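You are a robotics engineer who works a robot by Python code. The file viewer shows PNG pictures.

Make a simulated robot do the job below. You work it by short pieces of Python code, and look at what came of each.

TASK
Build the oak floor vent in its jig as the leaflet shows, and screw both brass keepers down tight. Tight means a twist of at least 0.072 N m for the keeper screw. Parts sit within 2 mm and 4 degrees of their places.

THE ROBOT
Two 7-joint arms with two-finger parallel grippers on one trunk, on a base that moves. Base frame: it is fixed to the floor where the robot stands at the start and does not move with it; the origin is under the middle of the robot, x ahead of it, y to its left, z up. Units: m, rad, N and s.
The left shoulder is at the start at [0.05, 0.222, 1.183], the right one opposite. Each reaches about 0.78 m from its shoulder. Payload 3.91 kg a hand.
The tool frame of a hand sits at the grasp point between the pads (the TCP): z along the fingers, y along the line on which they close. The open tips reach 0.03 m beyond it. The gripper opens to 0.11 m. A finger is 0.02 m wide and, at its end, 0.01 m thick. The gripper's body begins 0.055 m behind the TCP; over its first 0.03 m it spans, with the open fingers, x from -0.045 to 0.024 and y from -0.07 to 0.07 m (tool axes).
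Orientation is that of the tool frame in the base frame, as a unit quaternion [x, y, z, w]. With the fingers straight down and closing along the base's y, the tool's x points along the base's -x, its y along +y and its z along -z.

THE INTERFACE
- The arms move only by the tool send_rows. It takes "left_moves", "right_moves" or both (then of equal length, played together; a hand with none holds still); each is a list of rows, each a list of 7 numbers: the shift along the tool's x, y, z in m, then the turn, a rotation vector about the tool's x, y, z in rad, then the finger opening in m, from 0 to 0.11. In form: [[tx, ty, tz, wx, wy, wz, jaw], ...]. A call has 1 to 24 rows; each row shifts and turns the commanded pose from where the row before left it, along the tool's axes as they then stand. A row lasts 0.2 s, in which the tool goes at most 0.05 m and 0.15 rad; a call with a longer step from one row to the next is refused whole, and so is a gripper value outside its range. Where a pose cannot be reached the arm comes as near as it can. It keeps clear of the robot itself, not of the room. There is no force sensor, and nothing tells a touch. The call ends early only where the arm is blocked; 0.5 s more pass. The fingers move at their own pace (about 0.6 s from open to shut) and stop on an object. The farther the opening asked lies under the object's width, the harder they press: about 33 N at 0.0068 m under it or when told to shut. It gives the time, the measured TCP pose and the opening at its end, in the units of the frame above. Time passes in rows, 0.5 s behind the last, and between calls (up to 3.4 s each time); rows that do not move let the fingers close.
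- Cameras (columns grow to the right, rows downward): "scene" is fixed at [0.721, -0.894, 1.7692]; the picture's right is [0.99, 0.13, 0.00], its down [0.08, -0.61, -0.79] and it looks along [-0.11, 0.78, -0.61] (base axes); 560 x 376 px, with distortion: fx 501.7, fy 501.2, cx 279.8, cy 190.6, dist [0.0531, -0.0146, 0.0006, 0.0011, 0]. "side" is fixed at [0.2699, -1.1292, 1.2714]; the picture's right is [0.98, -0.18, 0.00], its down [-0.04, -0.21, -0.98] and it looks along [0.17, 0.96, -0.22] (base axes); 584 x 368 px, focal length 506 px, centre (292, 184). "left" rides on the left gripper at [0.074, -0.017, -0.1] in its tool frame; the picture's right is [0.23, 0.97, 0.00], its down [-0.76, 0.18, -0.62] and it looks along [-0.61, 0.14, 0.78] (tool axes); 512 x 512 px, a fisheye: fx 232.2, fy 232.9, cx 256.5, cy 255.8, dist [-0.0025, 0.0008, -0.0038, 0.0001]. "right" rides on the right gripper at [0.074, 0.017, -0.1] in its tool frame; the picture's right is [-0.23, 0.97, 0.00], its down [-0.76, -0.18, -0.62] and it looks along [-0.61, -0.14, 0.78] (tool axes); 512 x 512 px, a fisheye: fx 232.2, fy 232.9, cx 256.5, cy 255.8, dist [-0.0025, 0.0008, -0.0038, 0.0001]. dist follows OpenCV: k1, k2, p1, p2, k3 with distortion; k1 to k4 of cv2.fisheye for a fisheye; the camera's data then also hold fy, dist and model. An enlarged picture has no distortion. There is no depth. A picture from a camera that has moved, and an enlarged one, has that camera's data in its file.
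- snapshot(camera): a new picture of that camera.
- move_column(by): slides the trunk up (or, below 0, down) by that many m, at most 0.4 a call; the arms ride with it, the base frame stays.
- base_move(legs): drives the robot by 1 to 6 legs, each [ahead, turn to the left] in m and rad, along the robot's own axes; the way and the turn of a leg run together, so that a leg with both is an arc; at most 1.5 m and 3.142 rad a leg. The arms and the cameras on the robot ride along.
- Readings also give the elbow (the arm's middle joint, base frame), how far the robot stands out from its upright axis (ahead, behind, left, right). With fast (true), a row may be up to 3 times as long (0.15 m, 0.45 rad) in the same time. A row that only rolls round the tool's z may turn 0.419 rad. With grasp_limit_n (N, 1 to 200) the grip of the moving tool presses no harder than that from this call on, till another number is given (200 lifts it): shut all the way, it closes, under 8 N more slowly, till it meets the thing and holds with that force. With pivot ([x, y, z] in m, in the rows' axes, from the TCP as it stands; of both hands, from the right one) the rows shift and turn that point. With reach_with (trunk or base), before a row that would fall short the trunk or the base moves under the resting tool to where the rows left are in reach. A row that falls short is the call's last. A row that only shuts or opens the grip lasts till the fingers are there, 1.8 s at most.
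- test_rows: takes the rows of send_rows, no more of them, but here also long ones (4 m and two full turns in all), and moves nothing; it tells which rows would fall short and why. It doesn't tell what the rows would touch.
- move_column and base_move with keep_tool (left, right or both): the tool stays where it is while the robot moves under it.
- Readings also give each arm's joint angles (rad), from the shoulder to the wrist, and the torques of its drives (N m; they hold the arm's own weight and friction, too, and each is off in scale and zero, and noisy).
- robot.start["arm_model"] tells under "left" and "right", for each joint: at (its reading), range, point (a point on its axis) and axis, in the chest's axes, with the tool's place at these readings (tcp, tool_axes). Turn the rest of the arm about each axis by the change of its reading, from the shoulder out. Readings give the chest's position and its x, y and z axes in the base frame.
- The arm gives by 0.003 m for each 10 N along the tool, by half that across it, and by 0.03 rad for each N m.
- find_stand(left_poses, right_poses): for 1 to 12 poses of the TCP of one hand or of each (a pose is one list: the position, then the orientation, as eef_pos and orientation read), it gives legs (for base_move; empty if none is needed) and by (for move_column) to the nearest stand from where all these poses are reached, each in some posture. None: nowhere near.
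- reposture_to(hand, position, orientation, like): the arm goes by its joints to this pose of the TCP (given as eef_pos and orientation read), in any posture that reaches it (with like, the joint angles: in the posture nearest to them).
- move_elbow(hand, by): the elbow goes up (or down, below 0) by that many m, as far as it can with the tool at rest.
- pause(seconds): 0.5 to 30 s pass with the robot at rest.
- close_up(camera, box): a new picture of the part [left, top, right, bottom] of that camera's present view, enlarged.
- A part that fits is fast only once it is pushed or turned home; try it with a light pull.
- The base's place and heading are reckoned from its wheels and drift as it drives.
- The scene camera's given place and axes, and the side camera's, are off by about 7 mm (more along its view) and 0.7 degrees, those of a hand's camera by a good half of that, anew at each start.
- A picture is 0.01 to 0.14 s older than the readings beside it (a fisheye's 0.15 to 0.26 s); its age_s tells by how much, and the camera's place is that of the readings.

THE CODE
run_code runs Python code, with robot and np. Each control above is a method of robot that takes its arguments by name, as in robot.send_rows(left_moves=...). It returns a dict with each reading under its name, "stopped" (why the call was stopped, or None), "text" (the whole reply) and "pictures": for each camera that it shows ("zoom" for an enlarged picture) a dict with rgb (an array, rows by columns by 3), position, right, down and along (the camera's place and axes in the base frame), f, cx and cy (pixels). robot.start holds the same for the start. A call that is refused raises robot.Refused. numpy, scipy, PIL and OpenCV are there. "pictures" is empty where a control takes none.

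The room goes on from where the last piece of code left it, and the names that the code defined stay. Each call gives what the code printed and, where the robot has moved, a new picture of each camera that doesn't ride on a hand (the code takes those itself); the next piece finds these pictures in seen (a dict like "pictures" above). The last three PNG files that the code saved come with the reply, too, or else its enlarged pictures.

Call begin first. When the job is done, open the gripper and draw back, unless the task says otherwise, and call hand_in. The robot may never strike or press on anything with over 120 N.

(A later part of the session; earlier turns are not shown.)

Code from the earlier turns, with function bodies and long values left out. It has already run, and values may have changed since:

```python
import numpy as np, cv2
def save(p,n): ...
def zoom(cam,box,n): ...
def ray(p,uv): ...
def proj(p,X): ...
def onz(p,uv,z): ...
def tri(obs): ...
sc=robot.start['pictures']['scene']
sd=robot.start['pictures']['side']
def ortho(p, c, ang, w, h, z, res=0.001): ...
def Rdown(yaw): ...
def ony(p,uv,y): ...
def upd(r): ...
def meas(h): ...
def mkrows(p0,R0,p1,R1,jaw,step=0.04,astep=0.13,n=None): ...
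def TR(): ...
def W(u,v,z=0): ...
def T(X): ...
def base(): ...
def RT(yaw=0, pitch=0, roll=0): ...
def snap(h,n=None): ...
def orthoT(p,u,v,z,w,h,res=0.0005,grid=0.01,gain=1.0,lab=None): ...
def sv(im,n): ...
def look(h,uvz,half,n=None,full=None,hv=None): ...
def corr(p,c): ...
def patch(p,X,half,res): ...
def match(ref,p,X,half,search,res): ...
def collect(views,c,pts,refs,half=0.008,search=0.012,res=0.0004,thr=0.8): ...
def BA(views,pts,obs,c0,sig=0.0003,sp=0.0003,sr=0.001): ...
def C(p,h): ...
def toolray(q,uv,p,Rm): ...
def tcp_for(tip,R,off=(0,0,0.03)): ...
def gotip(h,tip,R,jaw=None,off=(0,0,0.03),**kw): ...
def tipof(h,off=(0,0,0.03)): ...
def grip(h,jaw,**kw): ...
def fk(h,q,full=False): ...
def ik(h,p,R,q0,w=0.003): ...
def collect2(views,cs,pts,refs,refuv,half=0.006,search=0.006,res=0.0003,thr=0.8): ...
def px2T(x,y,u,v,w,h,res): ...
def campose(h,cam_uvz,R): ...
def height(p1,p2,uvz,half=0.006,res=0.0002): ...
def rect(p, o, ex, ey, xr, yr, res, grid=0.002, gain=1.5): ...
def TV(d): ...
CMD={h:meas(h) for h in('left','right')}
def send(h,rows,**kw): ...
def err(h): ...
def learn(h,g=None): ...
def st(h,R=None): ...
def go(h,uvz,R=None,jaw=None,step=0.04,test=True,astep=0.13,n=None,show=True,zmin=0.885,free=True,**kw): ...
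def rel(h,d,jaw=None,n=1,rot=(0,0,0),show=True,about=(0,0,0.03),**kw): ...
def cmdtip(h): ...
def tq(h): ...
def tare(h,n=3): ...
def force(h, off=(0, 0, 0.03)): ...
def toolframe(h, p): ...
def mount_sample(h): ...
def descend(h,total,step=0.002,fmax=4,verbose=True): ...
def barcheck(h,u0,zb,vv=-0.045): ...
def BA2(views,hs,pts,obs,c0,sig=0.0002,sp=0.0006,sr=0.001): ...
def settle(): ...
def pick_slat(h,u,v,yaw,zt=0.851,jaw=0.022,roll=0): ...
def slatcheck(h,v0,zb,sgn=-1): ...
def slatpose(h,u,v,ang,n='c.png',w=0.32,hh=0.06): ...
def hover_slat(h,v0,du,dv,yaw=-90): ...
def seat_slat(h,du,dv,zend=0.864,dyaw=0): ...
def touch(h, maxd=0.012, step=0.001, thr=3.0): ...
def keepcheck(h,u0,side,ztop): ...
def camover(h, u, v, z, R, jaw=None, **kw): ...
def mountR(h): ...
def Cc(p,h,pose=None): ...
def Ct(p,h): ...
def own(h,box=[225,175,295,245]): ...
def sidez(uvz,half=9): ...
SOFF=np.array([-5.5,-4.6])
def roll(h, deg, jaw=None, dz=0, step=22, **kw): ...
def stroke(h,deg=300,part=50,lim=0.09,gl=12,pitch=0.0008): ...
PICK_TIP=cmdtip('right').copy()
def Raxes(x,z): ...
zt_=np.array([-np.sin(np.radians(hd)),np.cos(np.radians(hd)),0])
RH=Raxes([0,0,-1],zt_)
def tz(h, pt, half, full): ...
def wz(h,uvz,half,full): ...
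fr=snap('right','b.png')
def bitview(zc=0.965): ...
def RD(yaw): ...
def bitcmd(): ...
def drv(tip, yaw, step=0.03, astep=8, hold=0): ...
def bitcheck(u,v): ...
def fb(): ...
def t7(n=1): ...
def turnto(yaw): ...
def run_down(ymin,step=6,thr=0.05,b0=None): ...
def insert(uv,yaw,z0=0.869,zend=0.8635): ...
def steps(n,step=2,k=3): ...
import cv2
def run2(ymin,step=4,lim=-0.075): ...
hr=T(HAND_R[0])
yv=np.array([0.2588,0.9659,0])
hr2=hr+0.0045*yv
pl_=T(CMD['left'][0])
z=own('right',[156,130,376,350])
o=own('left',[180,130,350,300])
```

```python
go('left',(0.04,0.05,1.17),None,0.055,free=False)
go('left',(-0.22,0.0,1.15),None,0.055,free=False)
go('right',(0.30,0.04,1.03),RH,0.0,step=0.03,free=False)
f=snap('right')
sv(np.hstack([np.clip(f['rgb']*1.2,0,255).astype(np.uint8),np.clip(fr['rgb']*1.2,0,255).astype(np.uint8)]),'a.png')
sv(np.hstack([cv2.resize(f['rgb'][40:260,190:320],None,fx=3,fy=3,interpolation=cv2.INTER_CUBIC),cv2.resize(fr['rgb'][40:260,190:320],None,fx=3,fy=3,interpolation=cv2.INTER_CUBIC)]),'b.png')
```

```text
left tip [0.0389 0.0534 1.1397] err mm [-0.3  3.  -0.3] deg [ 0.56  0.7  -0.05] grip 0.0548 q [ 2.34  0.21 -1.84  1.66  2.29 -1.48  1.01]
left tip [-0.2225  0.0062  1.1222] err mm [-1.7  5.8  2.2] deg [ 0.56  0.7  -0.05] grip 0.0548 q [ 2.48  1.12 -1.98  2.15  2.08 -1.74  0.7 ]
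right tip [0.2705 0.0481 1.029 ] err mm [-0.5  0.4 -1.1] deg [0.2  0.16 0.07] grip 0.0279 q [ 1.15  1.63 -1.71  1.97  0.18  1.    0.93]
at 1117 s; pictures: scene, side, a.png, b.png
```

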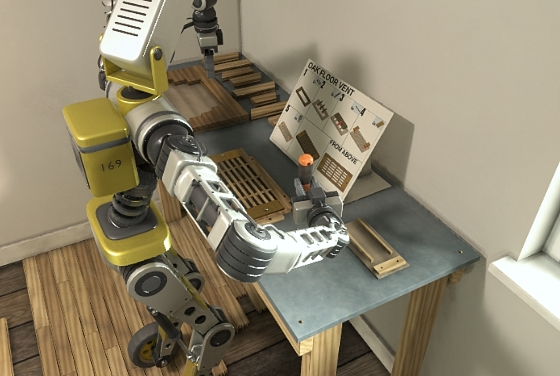

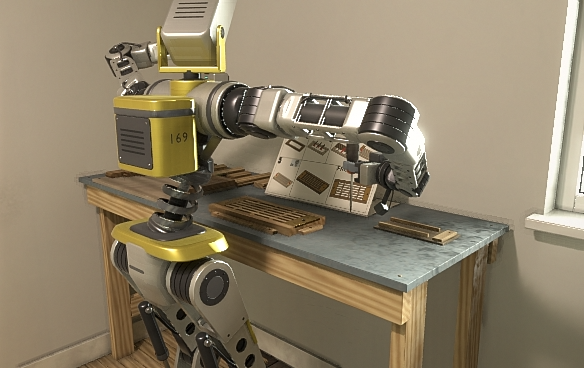

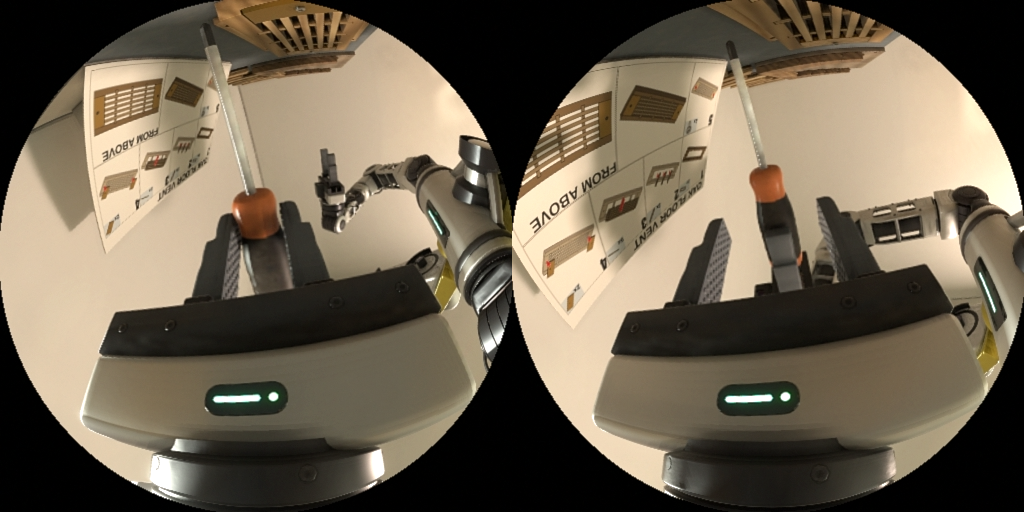

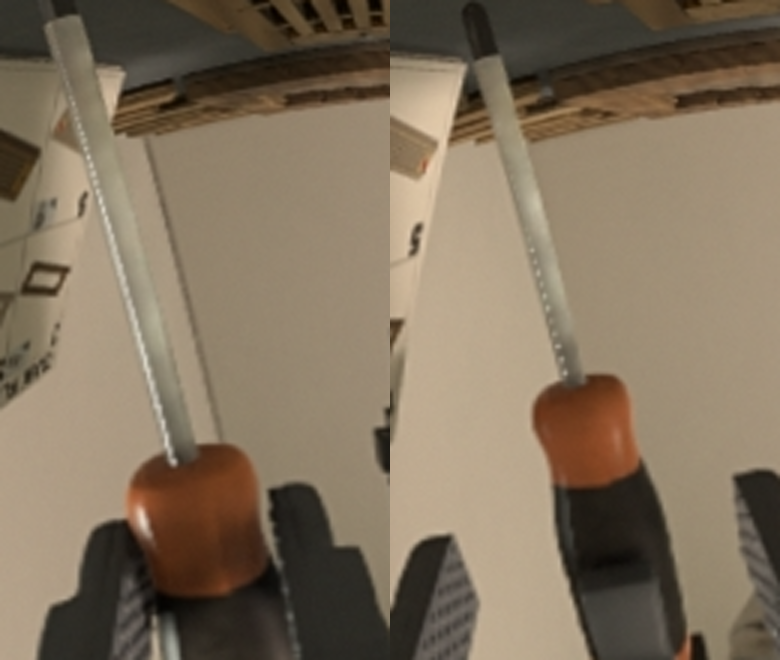

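```python
RP=RT(-258,-5)
gotip('right',(0.35,0.12,1.0),RP,0.0,step=0.03,astep=0.1,free=False)
gotip('right',(0.35,0.15,0.95),RP,0.0,step=0.03,free=False)
f=snap('right','a.png')
```

```text
right tip [0.3493 0.1202 0.9994] err mm [-0.7  0.1 -0.6] deg [ 0.09  0.11 -0.16] grip 0.0279 q [ 1.53  1.18 -1.41  1.82 -1.48  1.66  2.04]
right tip [0.3485 0.1518 0.9499] err mm [-1.4  1.8 -0.1] deg [0.03 0.21 0.06] grip 0.0279 q [ 1.44  1.09 -1.44  1.69 -1.55  1.55  1.98]
at 1123 s; pictures: scene, side, a.png
```

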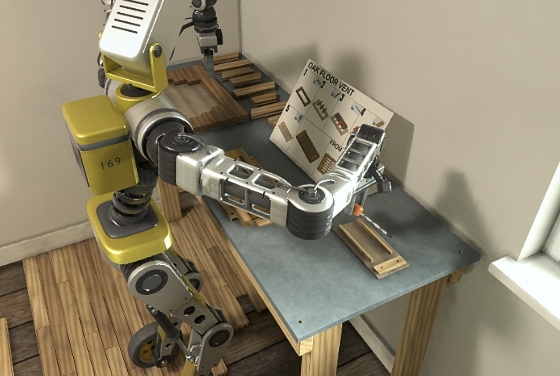

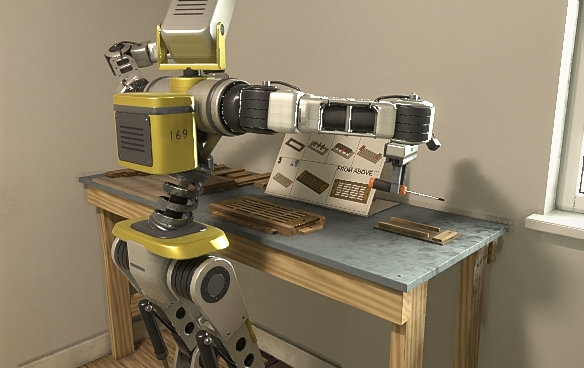

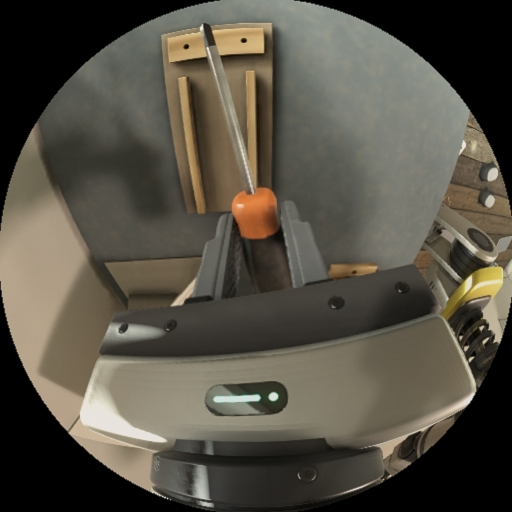

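```python
ax=np.array([np.cos(np.radians(12)),np.sin(np.radians(12)),0])
pt=np.array(PICK_TIP)+0.006*ax
gotip('right',pt+0.03*ax+[0,0,0.105],RP,0.0,step=0.03,free=False)
gotip('right',pt+0.03*ax+[0,0,0.04],RP,0.0,step=0.02,free=False,zmin=0.85)
gotip('right',pt+[0,0,0.02],RP,0.0,step=0.01,free=False,zmin=0.85)
f=snap('right','a.png')
x,y=proj(sc,W(0.32,0.305,0.86))[0]; zoom('scene',[int(x-60),int(y-45),int(x+70),int(y+45)],'b.png')
```

```text
right tip [0.349  0.3118 0.9523] err mm [-0.6  0.6  2.8] deg [0.03 0.21 0.06] grip 0.0279 q [ 1.51  0.45 -1.44  0.51 -1.6   1.58  1.44]
right tip [0.3477 0.3123 0.8842] err mm [-1.9  1.2 -0.3] deg [-0.03  0.3   0.1 ] grip 0.0279 q [ 1.4   0.39 -1.45  0.39 -1.6   1.47  1.37]
right tip [0.3181 0.3069 0.8656] err mm [-2.1  2.   1.1] deg [0.03 0.21 0.06] grip 0.0279 q [ 1.36  0.42 -1.46  0.54 -1.6   1.43  1.5 ]
at 1127 s; pictures: scene, side, a.png, b.png
```

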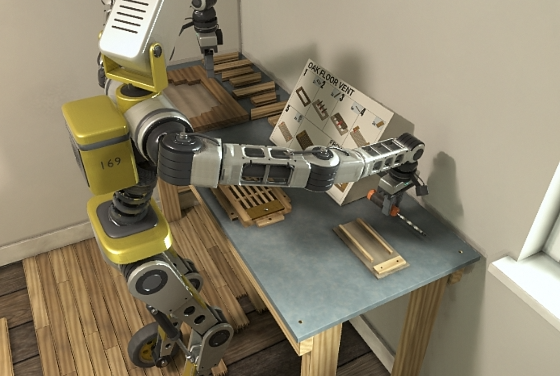

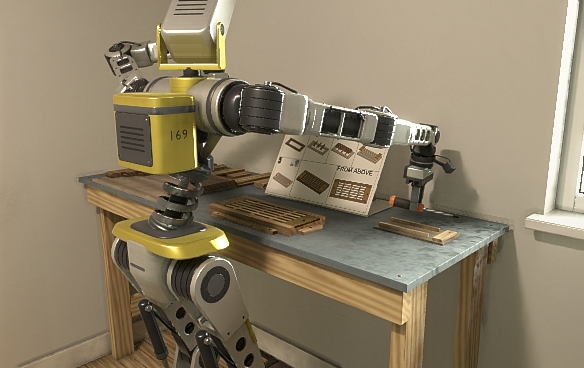

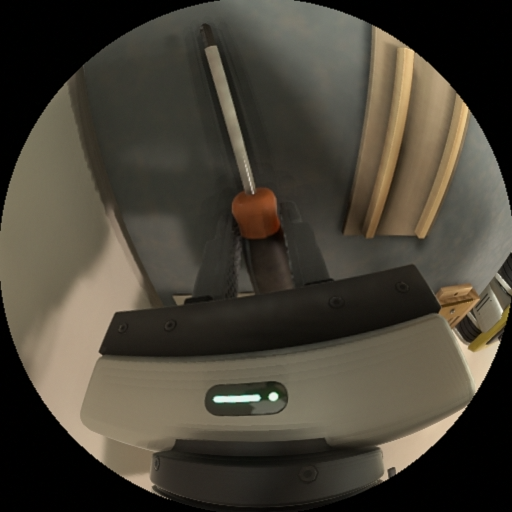

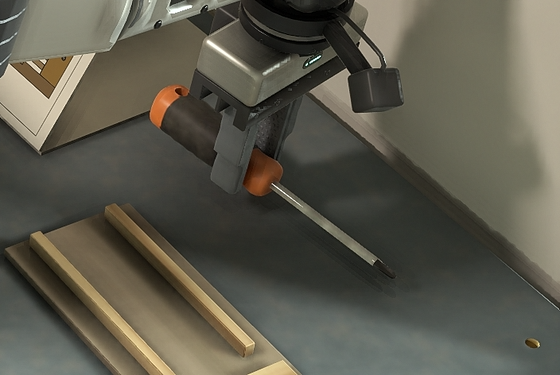

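```python
rel('right',(0,0,-0.010),show=False); tare('right',3)
ok=descend('right',0.012,0.0015,fmax=2.5); print(ok)
x,y=proj(sd,W(0.335,0.308,0.85))[0]+SOFF; zoom('side',[int(x-45),int(y-28),int(x+45),int(y+28)],'b.png')
```

```text
[0.3204 0.3049 0.853 ] meas z 0.8543 [ 0.5 -0.4  1.6]
[0.3204 0.3049 0.8515] meas z 0.8529 [ 0.2 -0.3  0.5]
[0.3204 0.3049 0.85  ] meas z 0.8515 [ 0.4 -0.3  1.2]
[0.3204 0.3049 0.8485] meas z 0.8485 [ 0.3 -0.2  0.9]
[0.3204 0.3049 0.847 ] meas z 0.8474 [ 0.4 -0.1  1.5]
[0.3204 0.3049 0.8455] meas z 0.8457 [ 0.3 -0.1  2. ]
[0.3204 0.3049 0.844 ] meas z 0.8441 [ 0.3 -0.1  1.8]
[0.3204 0.3049 0.8425] meas z 0.8439 [ 0.4 -1.   5.3]
False
at 1133 s; pictures: scene, side, b.png
```

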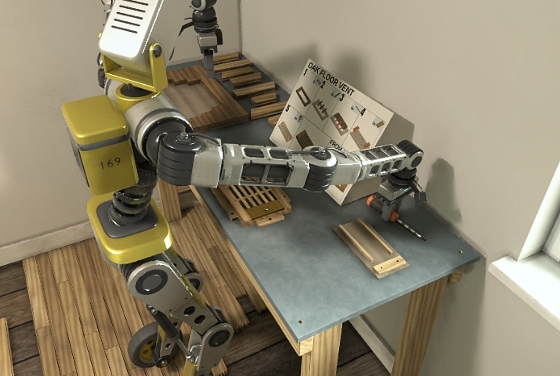

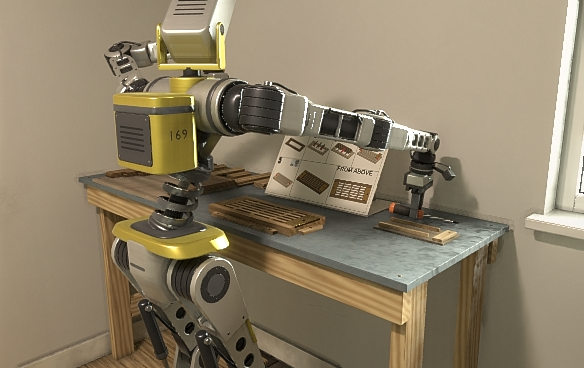

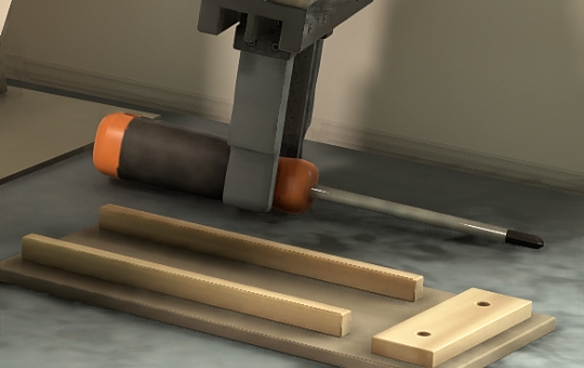

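```python
rel('right',(0,0,0.0008),show=False)
grip('right',0.026); grip('right',0.032); settle(); grip('right',0.05); settle()
rel('right',(0,0,0.04),n=4); 
x,y=proj(sd,W(0.335,0.308,0.85))[0]+SOFF; zoom('side',[int(x-45),int(y-28),int(x+45),int(y+28)],'b.png')
f=snap('right','a.png')
```

```text
right grip 0.028 tip [0.3191 0.3072 0.8451]
right grip 0.032 tip [0.3192 0.3069 0.8447]
right grip 0.05 tip [0.3192 0.307  0.8448]
right tip [0.3195 0.3069 0.8839] err [-0.8  1.8  0.6] [ 0.35  0.14 -0.06] grip 0.05 tq [14.81, 1.29, 3.52, 0.85, 0.14, 0.16, -0.05]
at 1137 s; pictures: scene, side, b.png, a.png
```

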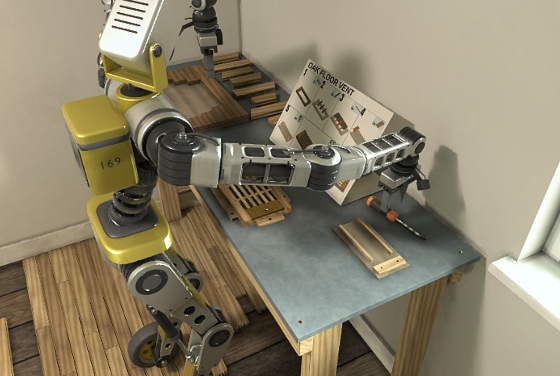

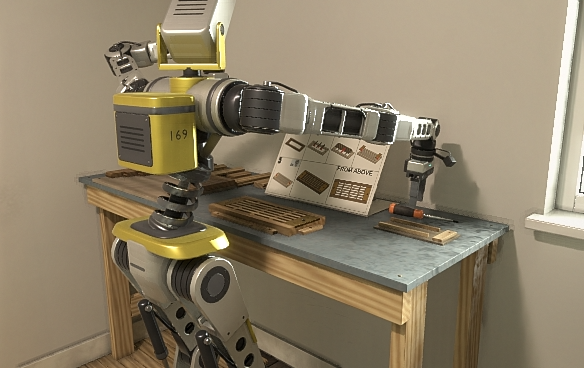

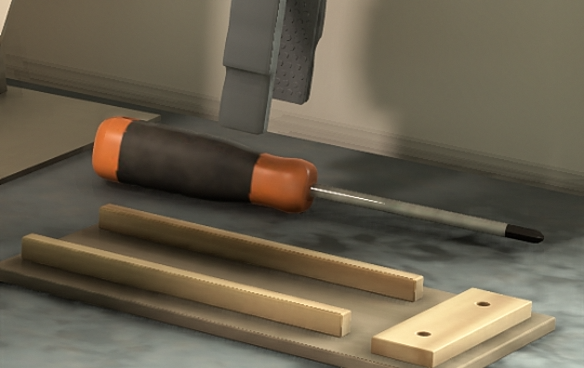

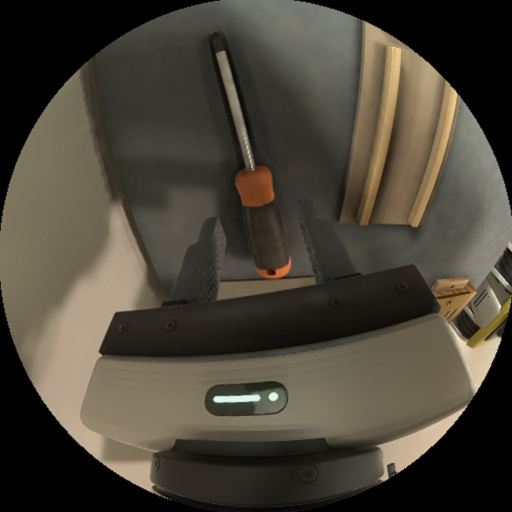

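```python
gotip('right',pt+0.03*ax+[0,0,0.105],RP,0.05,step=0.03,free=False,zmin=0.87)
gotip('right',(0.35,0.12,1.0),RP,0.05,free=False)
gotip('right',(0.30,0.0,1.02),RT(-180),0.05,free=False)
gotip('right',(0.0,-0.02,1.0),RT(-180),0.08,free=False); settle()
f=snap('right','c.png')
z=wz('right',(0,0,0.862),np.array([0.2,0.1,0.0]),f)
sv(orthoT(z,0,0,0.862,0.42,0.2,res=0.00035,grid=0.01,gain=1.4),'a.png')
x,y=proj(sd,W(0.0,0.25,0.95))[0]; zoom('side',[255,125,405,220],'b.png')
```

```text
right tip [0.3474 0.3108 0.95  ] err mm [-2.3 -0.6  0.5] deg [ 0.35  0.14 -0.06] grip 0.05 q [ 1.51  0.46 -1.44  0.53 -1.6   1.58  1.45]
right tip [0.3493 0.122  0.9998] err mm [-0.7  1.8 -0.2] deg [ 0.35  0.14 -0.06] grip 0.05 q [ 1.49  1.18 -1.37  1.82 -1.49  1.65  2.04]
right tip [0.2991 0.0023 1.0212] err mm [-0.9  2.3  1.2] deg [0.03 0.11 0.2 ] grip 0.05 q [ 1.52  1.28 -1.27  2.36 -1.39  1.76  1.11]
right tip [-0.0014 -0.0198  1.0004] err mm [-1.3  0.1  0.4] deg [0.03 0.11 0.09] grip 0.0803 q [ 1.58  0.13 -1.44  1.97 -1.51  1.68  1.87]
at 1146 s; pictures: scene, side, c.png, a.png, b.png
```

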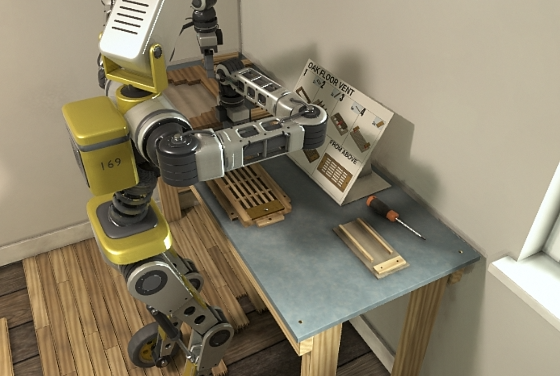

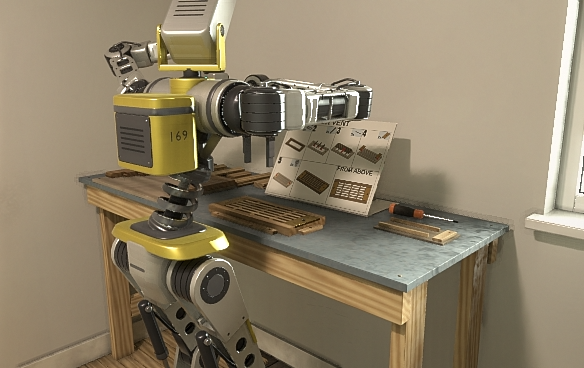

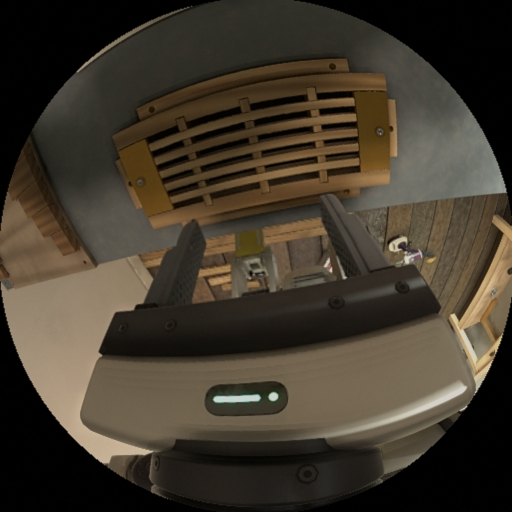

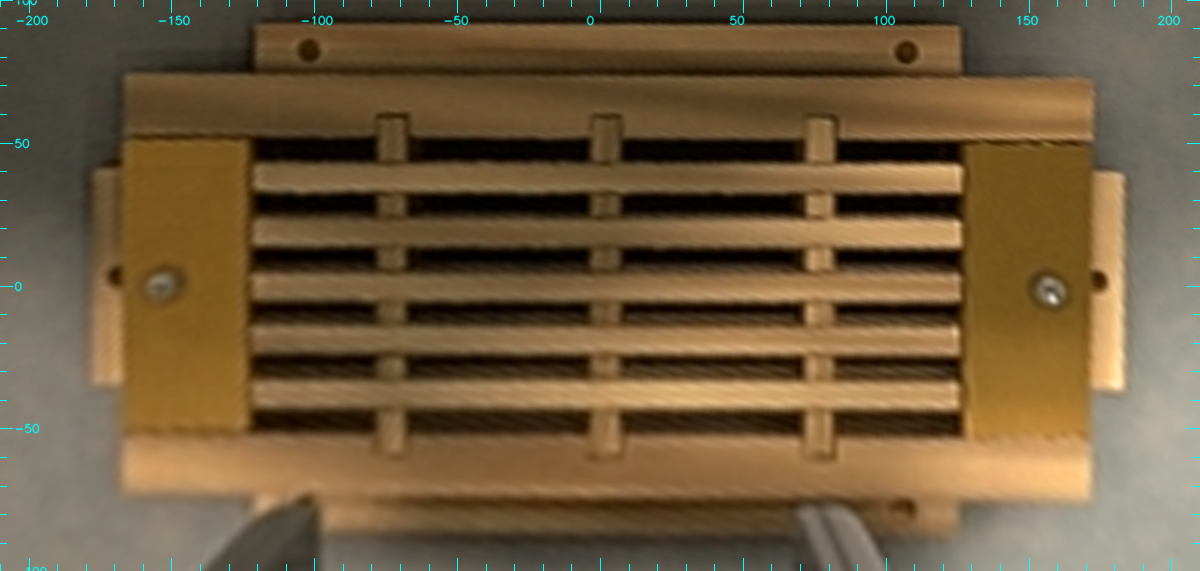

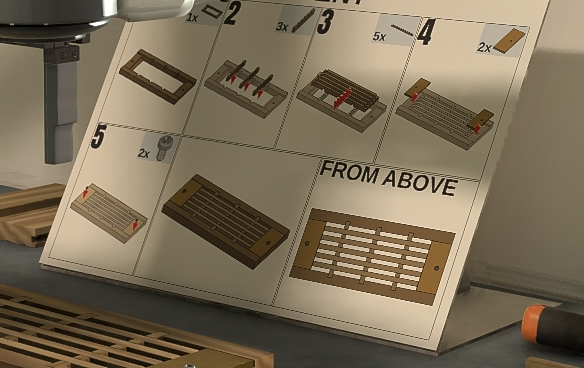

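```python
ims=[]
for u in (-0.14,0.145):
    z=wz('right',(u,0,0.862),np.array([0.055,0.085,0.0]),f)
    ims.append(orthoT(z,u,0,0.862,0.1,0.17,res=0.0002,grid=0.01,gain=1.5))
sv(np.hstack(ims),'a.png')
gotip('right',(0.30,-0.06,1.05),RT(-180),0.10,free=False)
grip('left',0.10); settle()
zoom('side',[200,180,340,250],'b.png'); zoom('scene',[190,135,310,240],'c.png')
```

```text
NOT MOVED: right hand would fall short: row 7, 8 (row 7: joint 4 at its end (1 is at the shoulder); short by 0.029 m and 0.0 rad; the last pose is in reach with the trunk moved by -0.05 m; with reach_with the robot looks for a place from which the rows are in reach)
Traceback (most recent call last):
  File "code157", line 6, in <module>
    gotip('right',(0.30,-0.06,1.05),RT(-180),0.10,free=False)
    ~~~~~^^^^^^^^^^^^^^^^^^^^^^^^^^^^^^^^^^^^^^^^^^^^^^^^^^^^
  File "code23", line 3, in gotip
    def gotip(h,tip,R,jaw=None,off=(0,0,0.03),**kw): return go(h,tcp_for(tip,R,off),R,jaw,**kw)
                                                            ~~^^^^^^^^^^^^^^^^^^^^^^^^^^^^^^^^^
  File "code40", line 34, in go
    print('NOT MOVED:',t); raise RuntimeError('reach')
                           ^^^^^^^^^^^^^^^^^^^^^^^^^^^
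RuntimeError: reach
at 1146 s; pictures: scene, side, a.png
```

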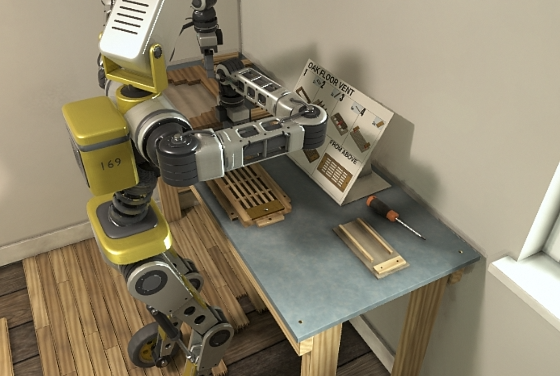

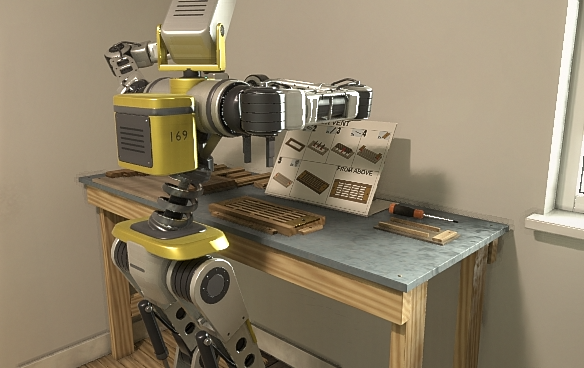

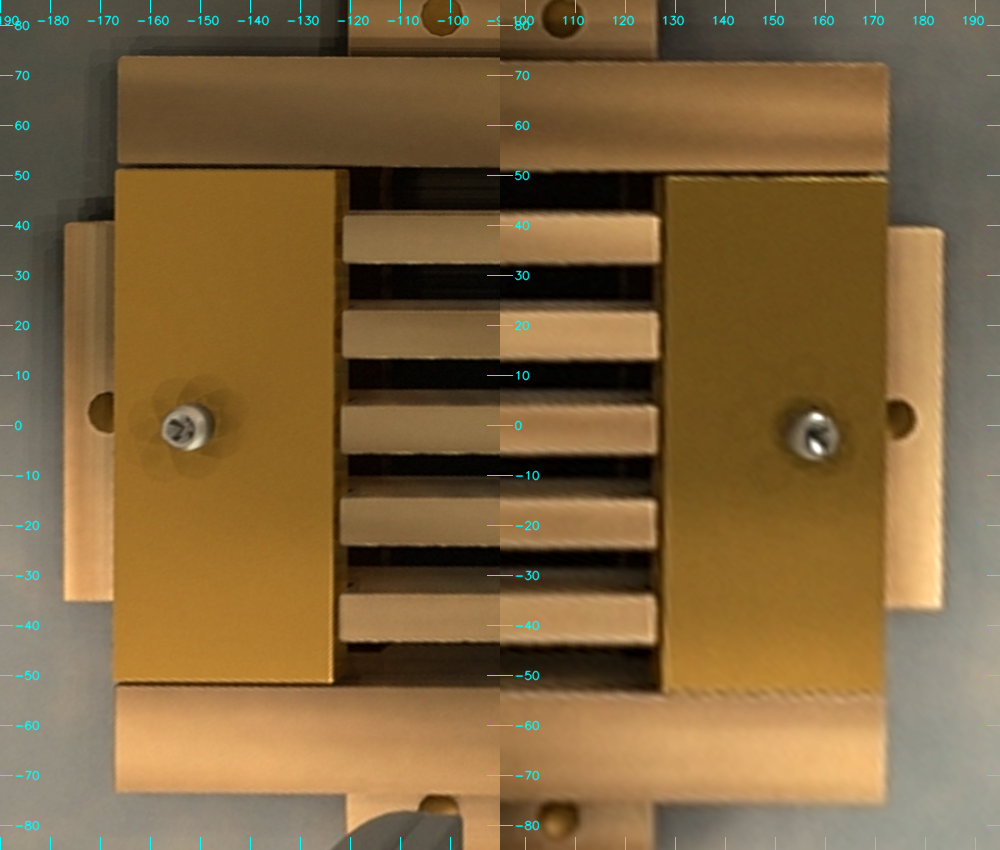

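```python
gotip('right',(0.32,0.01,1.03),RT(-180),0.10,free=False)
grip('left',0.10); settle()
zoom('side',[200,180,340,250],'b.png'); zoom('scene',[190,135,310,240],'c.png')
sv(np.hstack([sidez((-0.154,0,0.868))['rgb'],sidez((0.154,0,0.868))['rgb']]),'a.png')
```

```text
right tip [0.3187 0.0102 1.0301] err mm [-1.2  0.2  0.1] deg [-0.04  0.25  0.2 ] grip 0.1004 q [ 1.5   1.33 -1.24  2.3  -1.4   1.78  1.01]
left grip 0.0996 tip [-0.2229  0.0048  1.1231]
at 1149 s; pictures: scene, side, b.png, c.png, a.png
```

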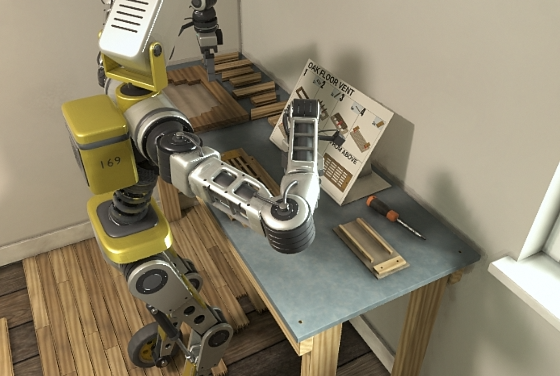

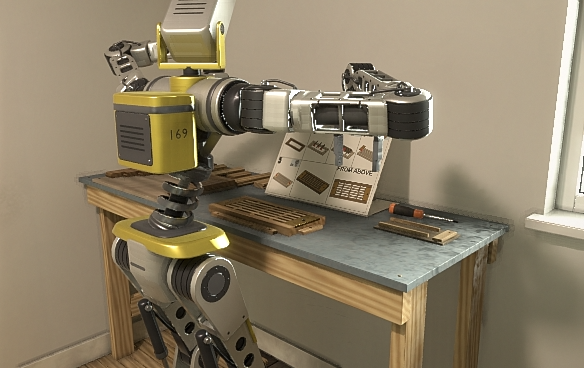

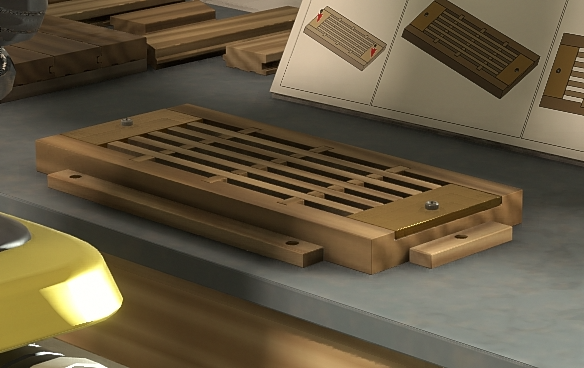

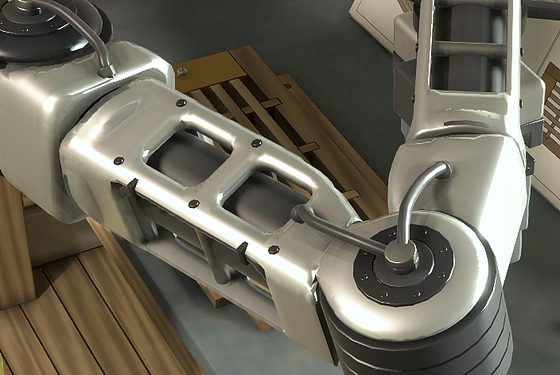

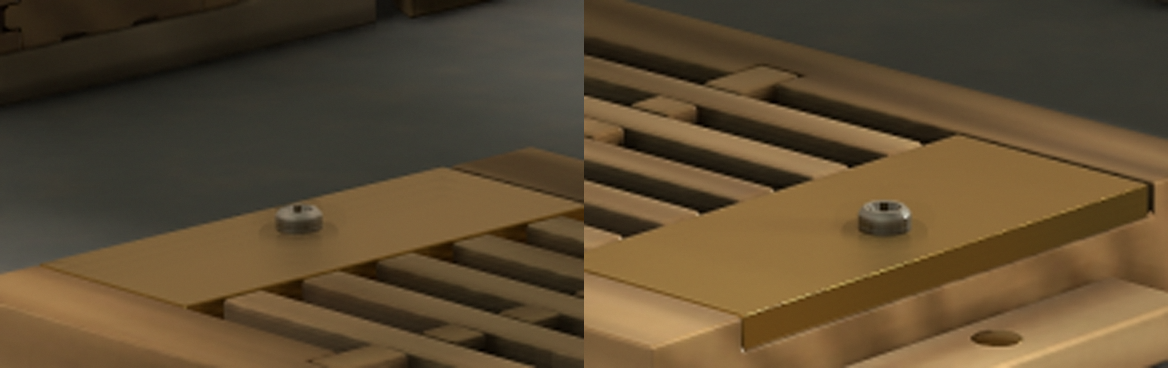

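Request:
hand_in()

```text
Handed in.
```

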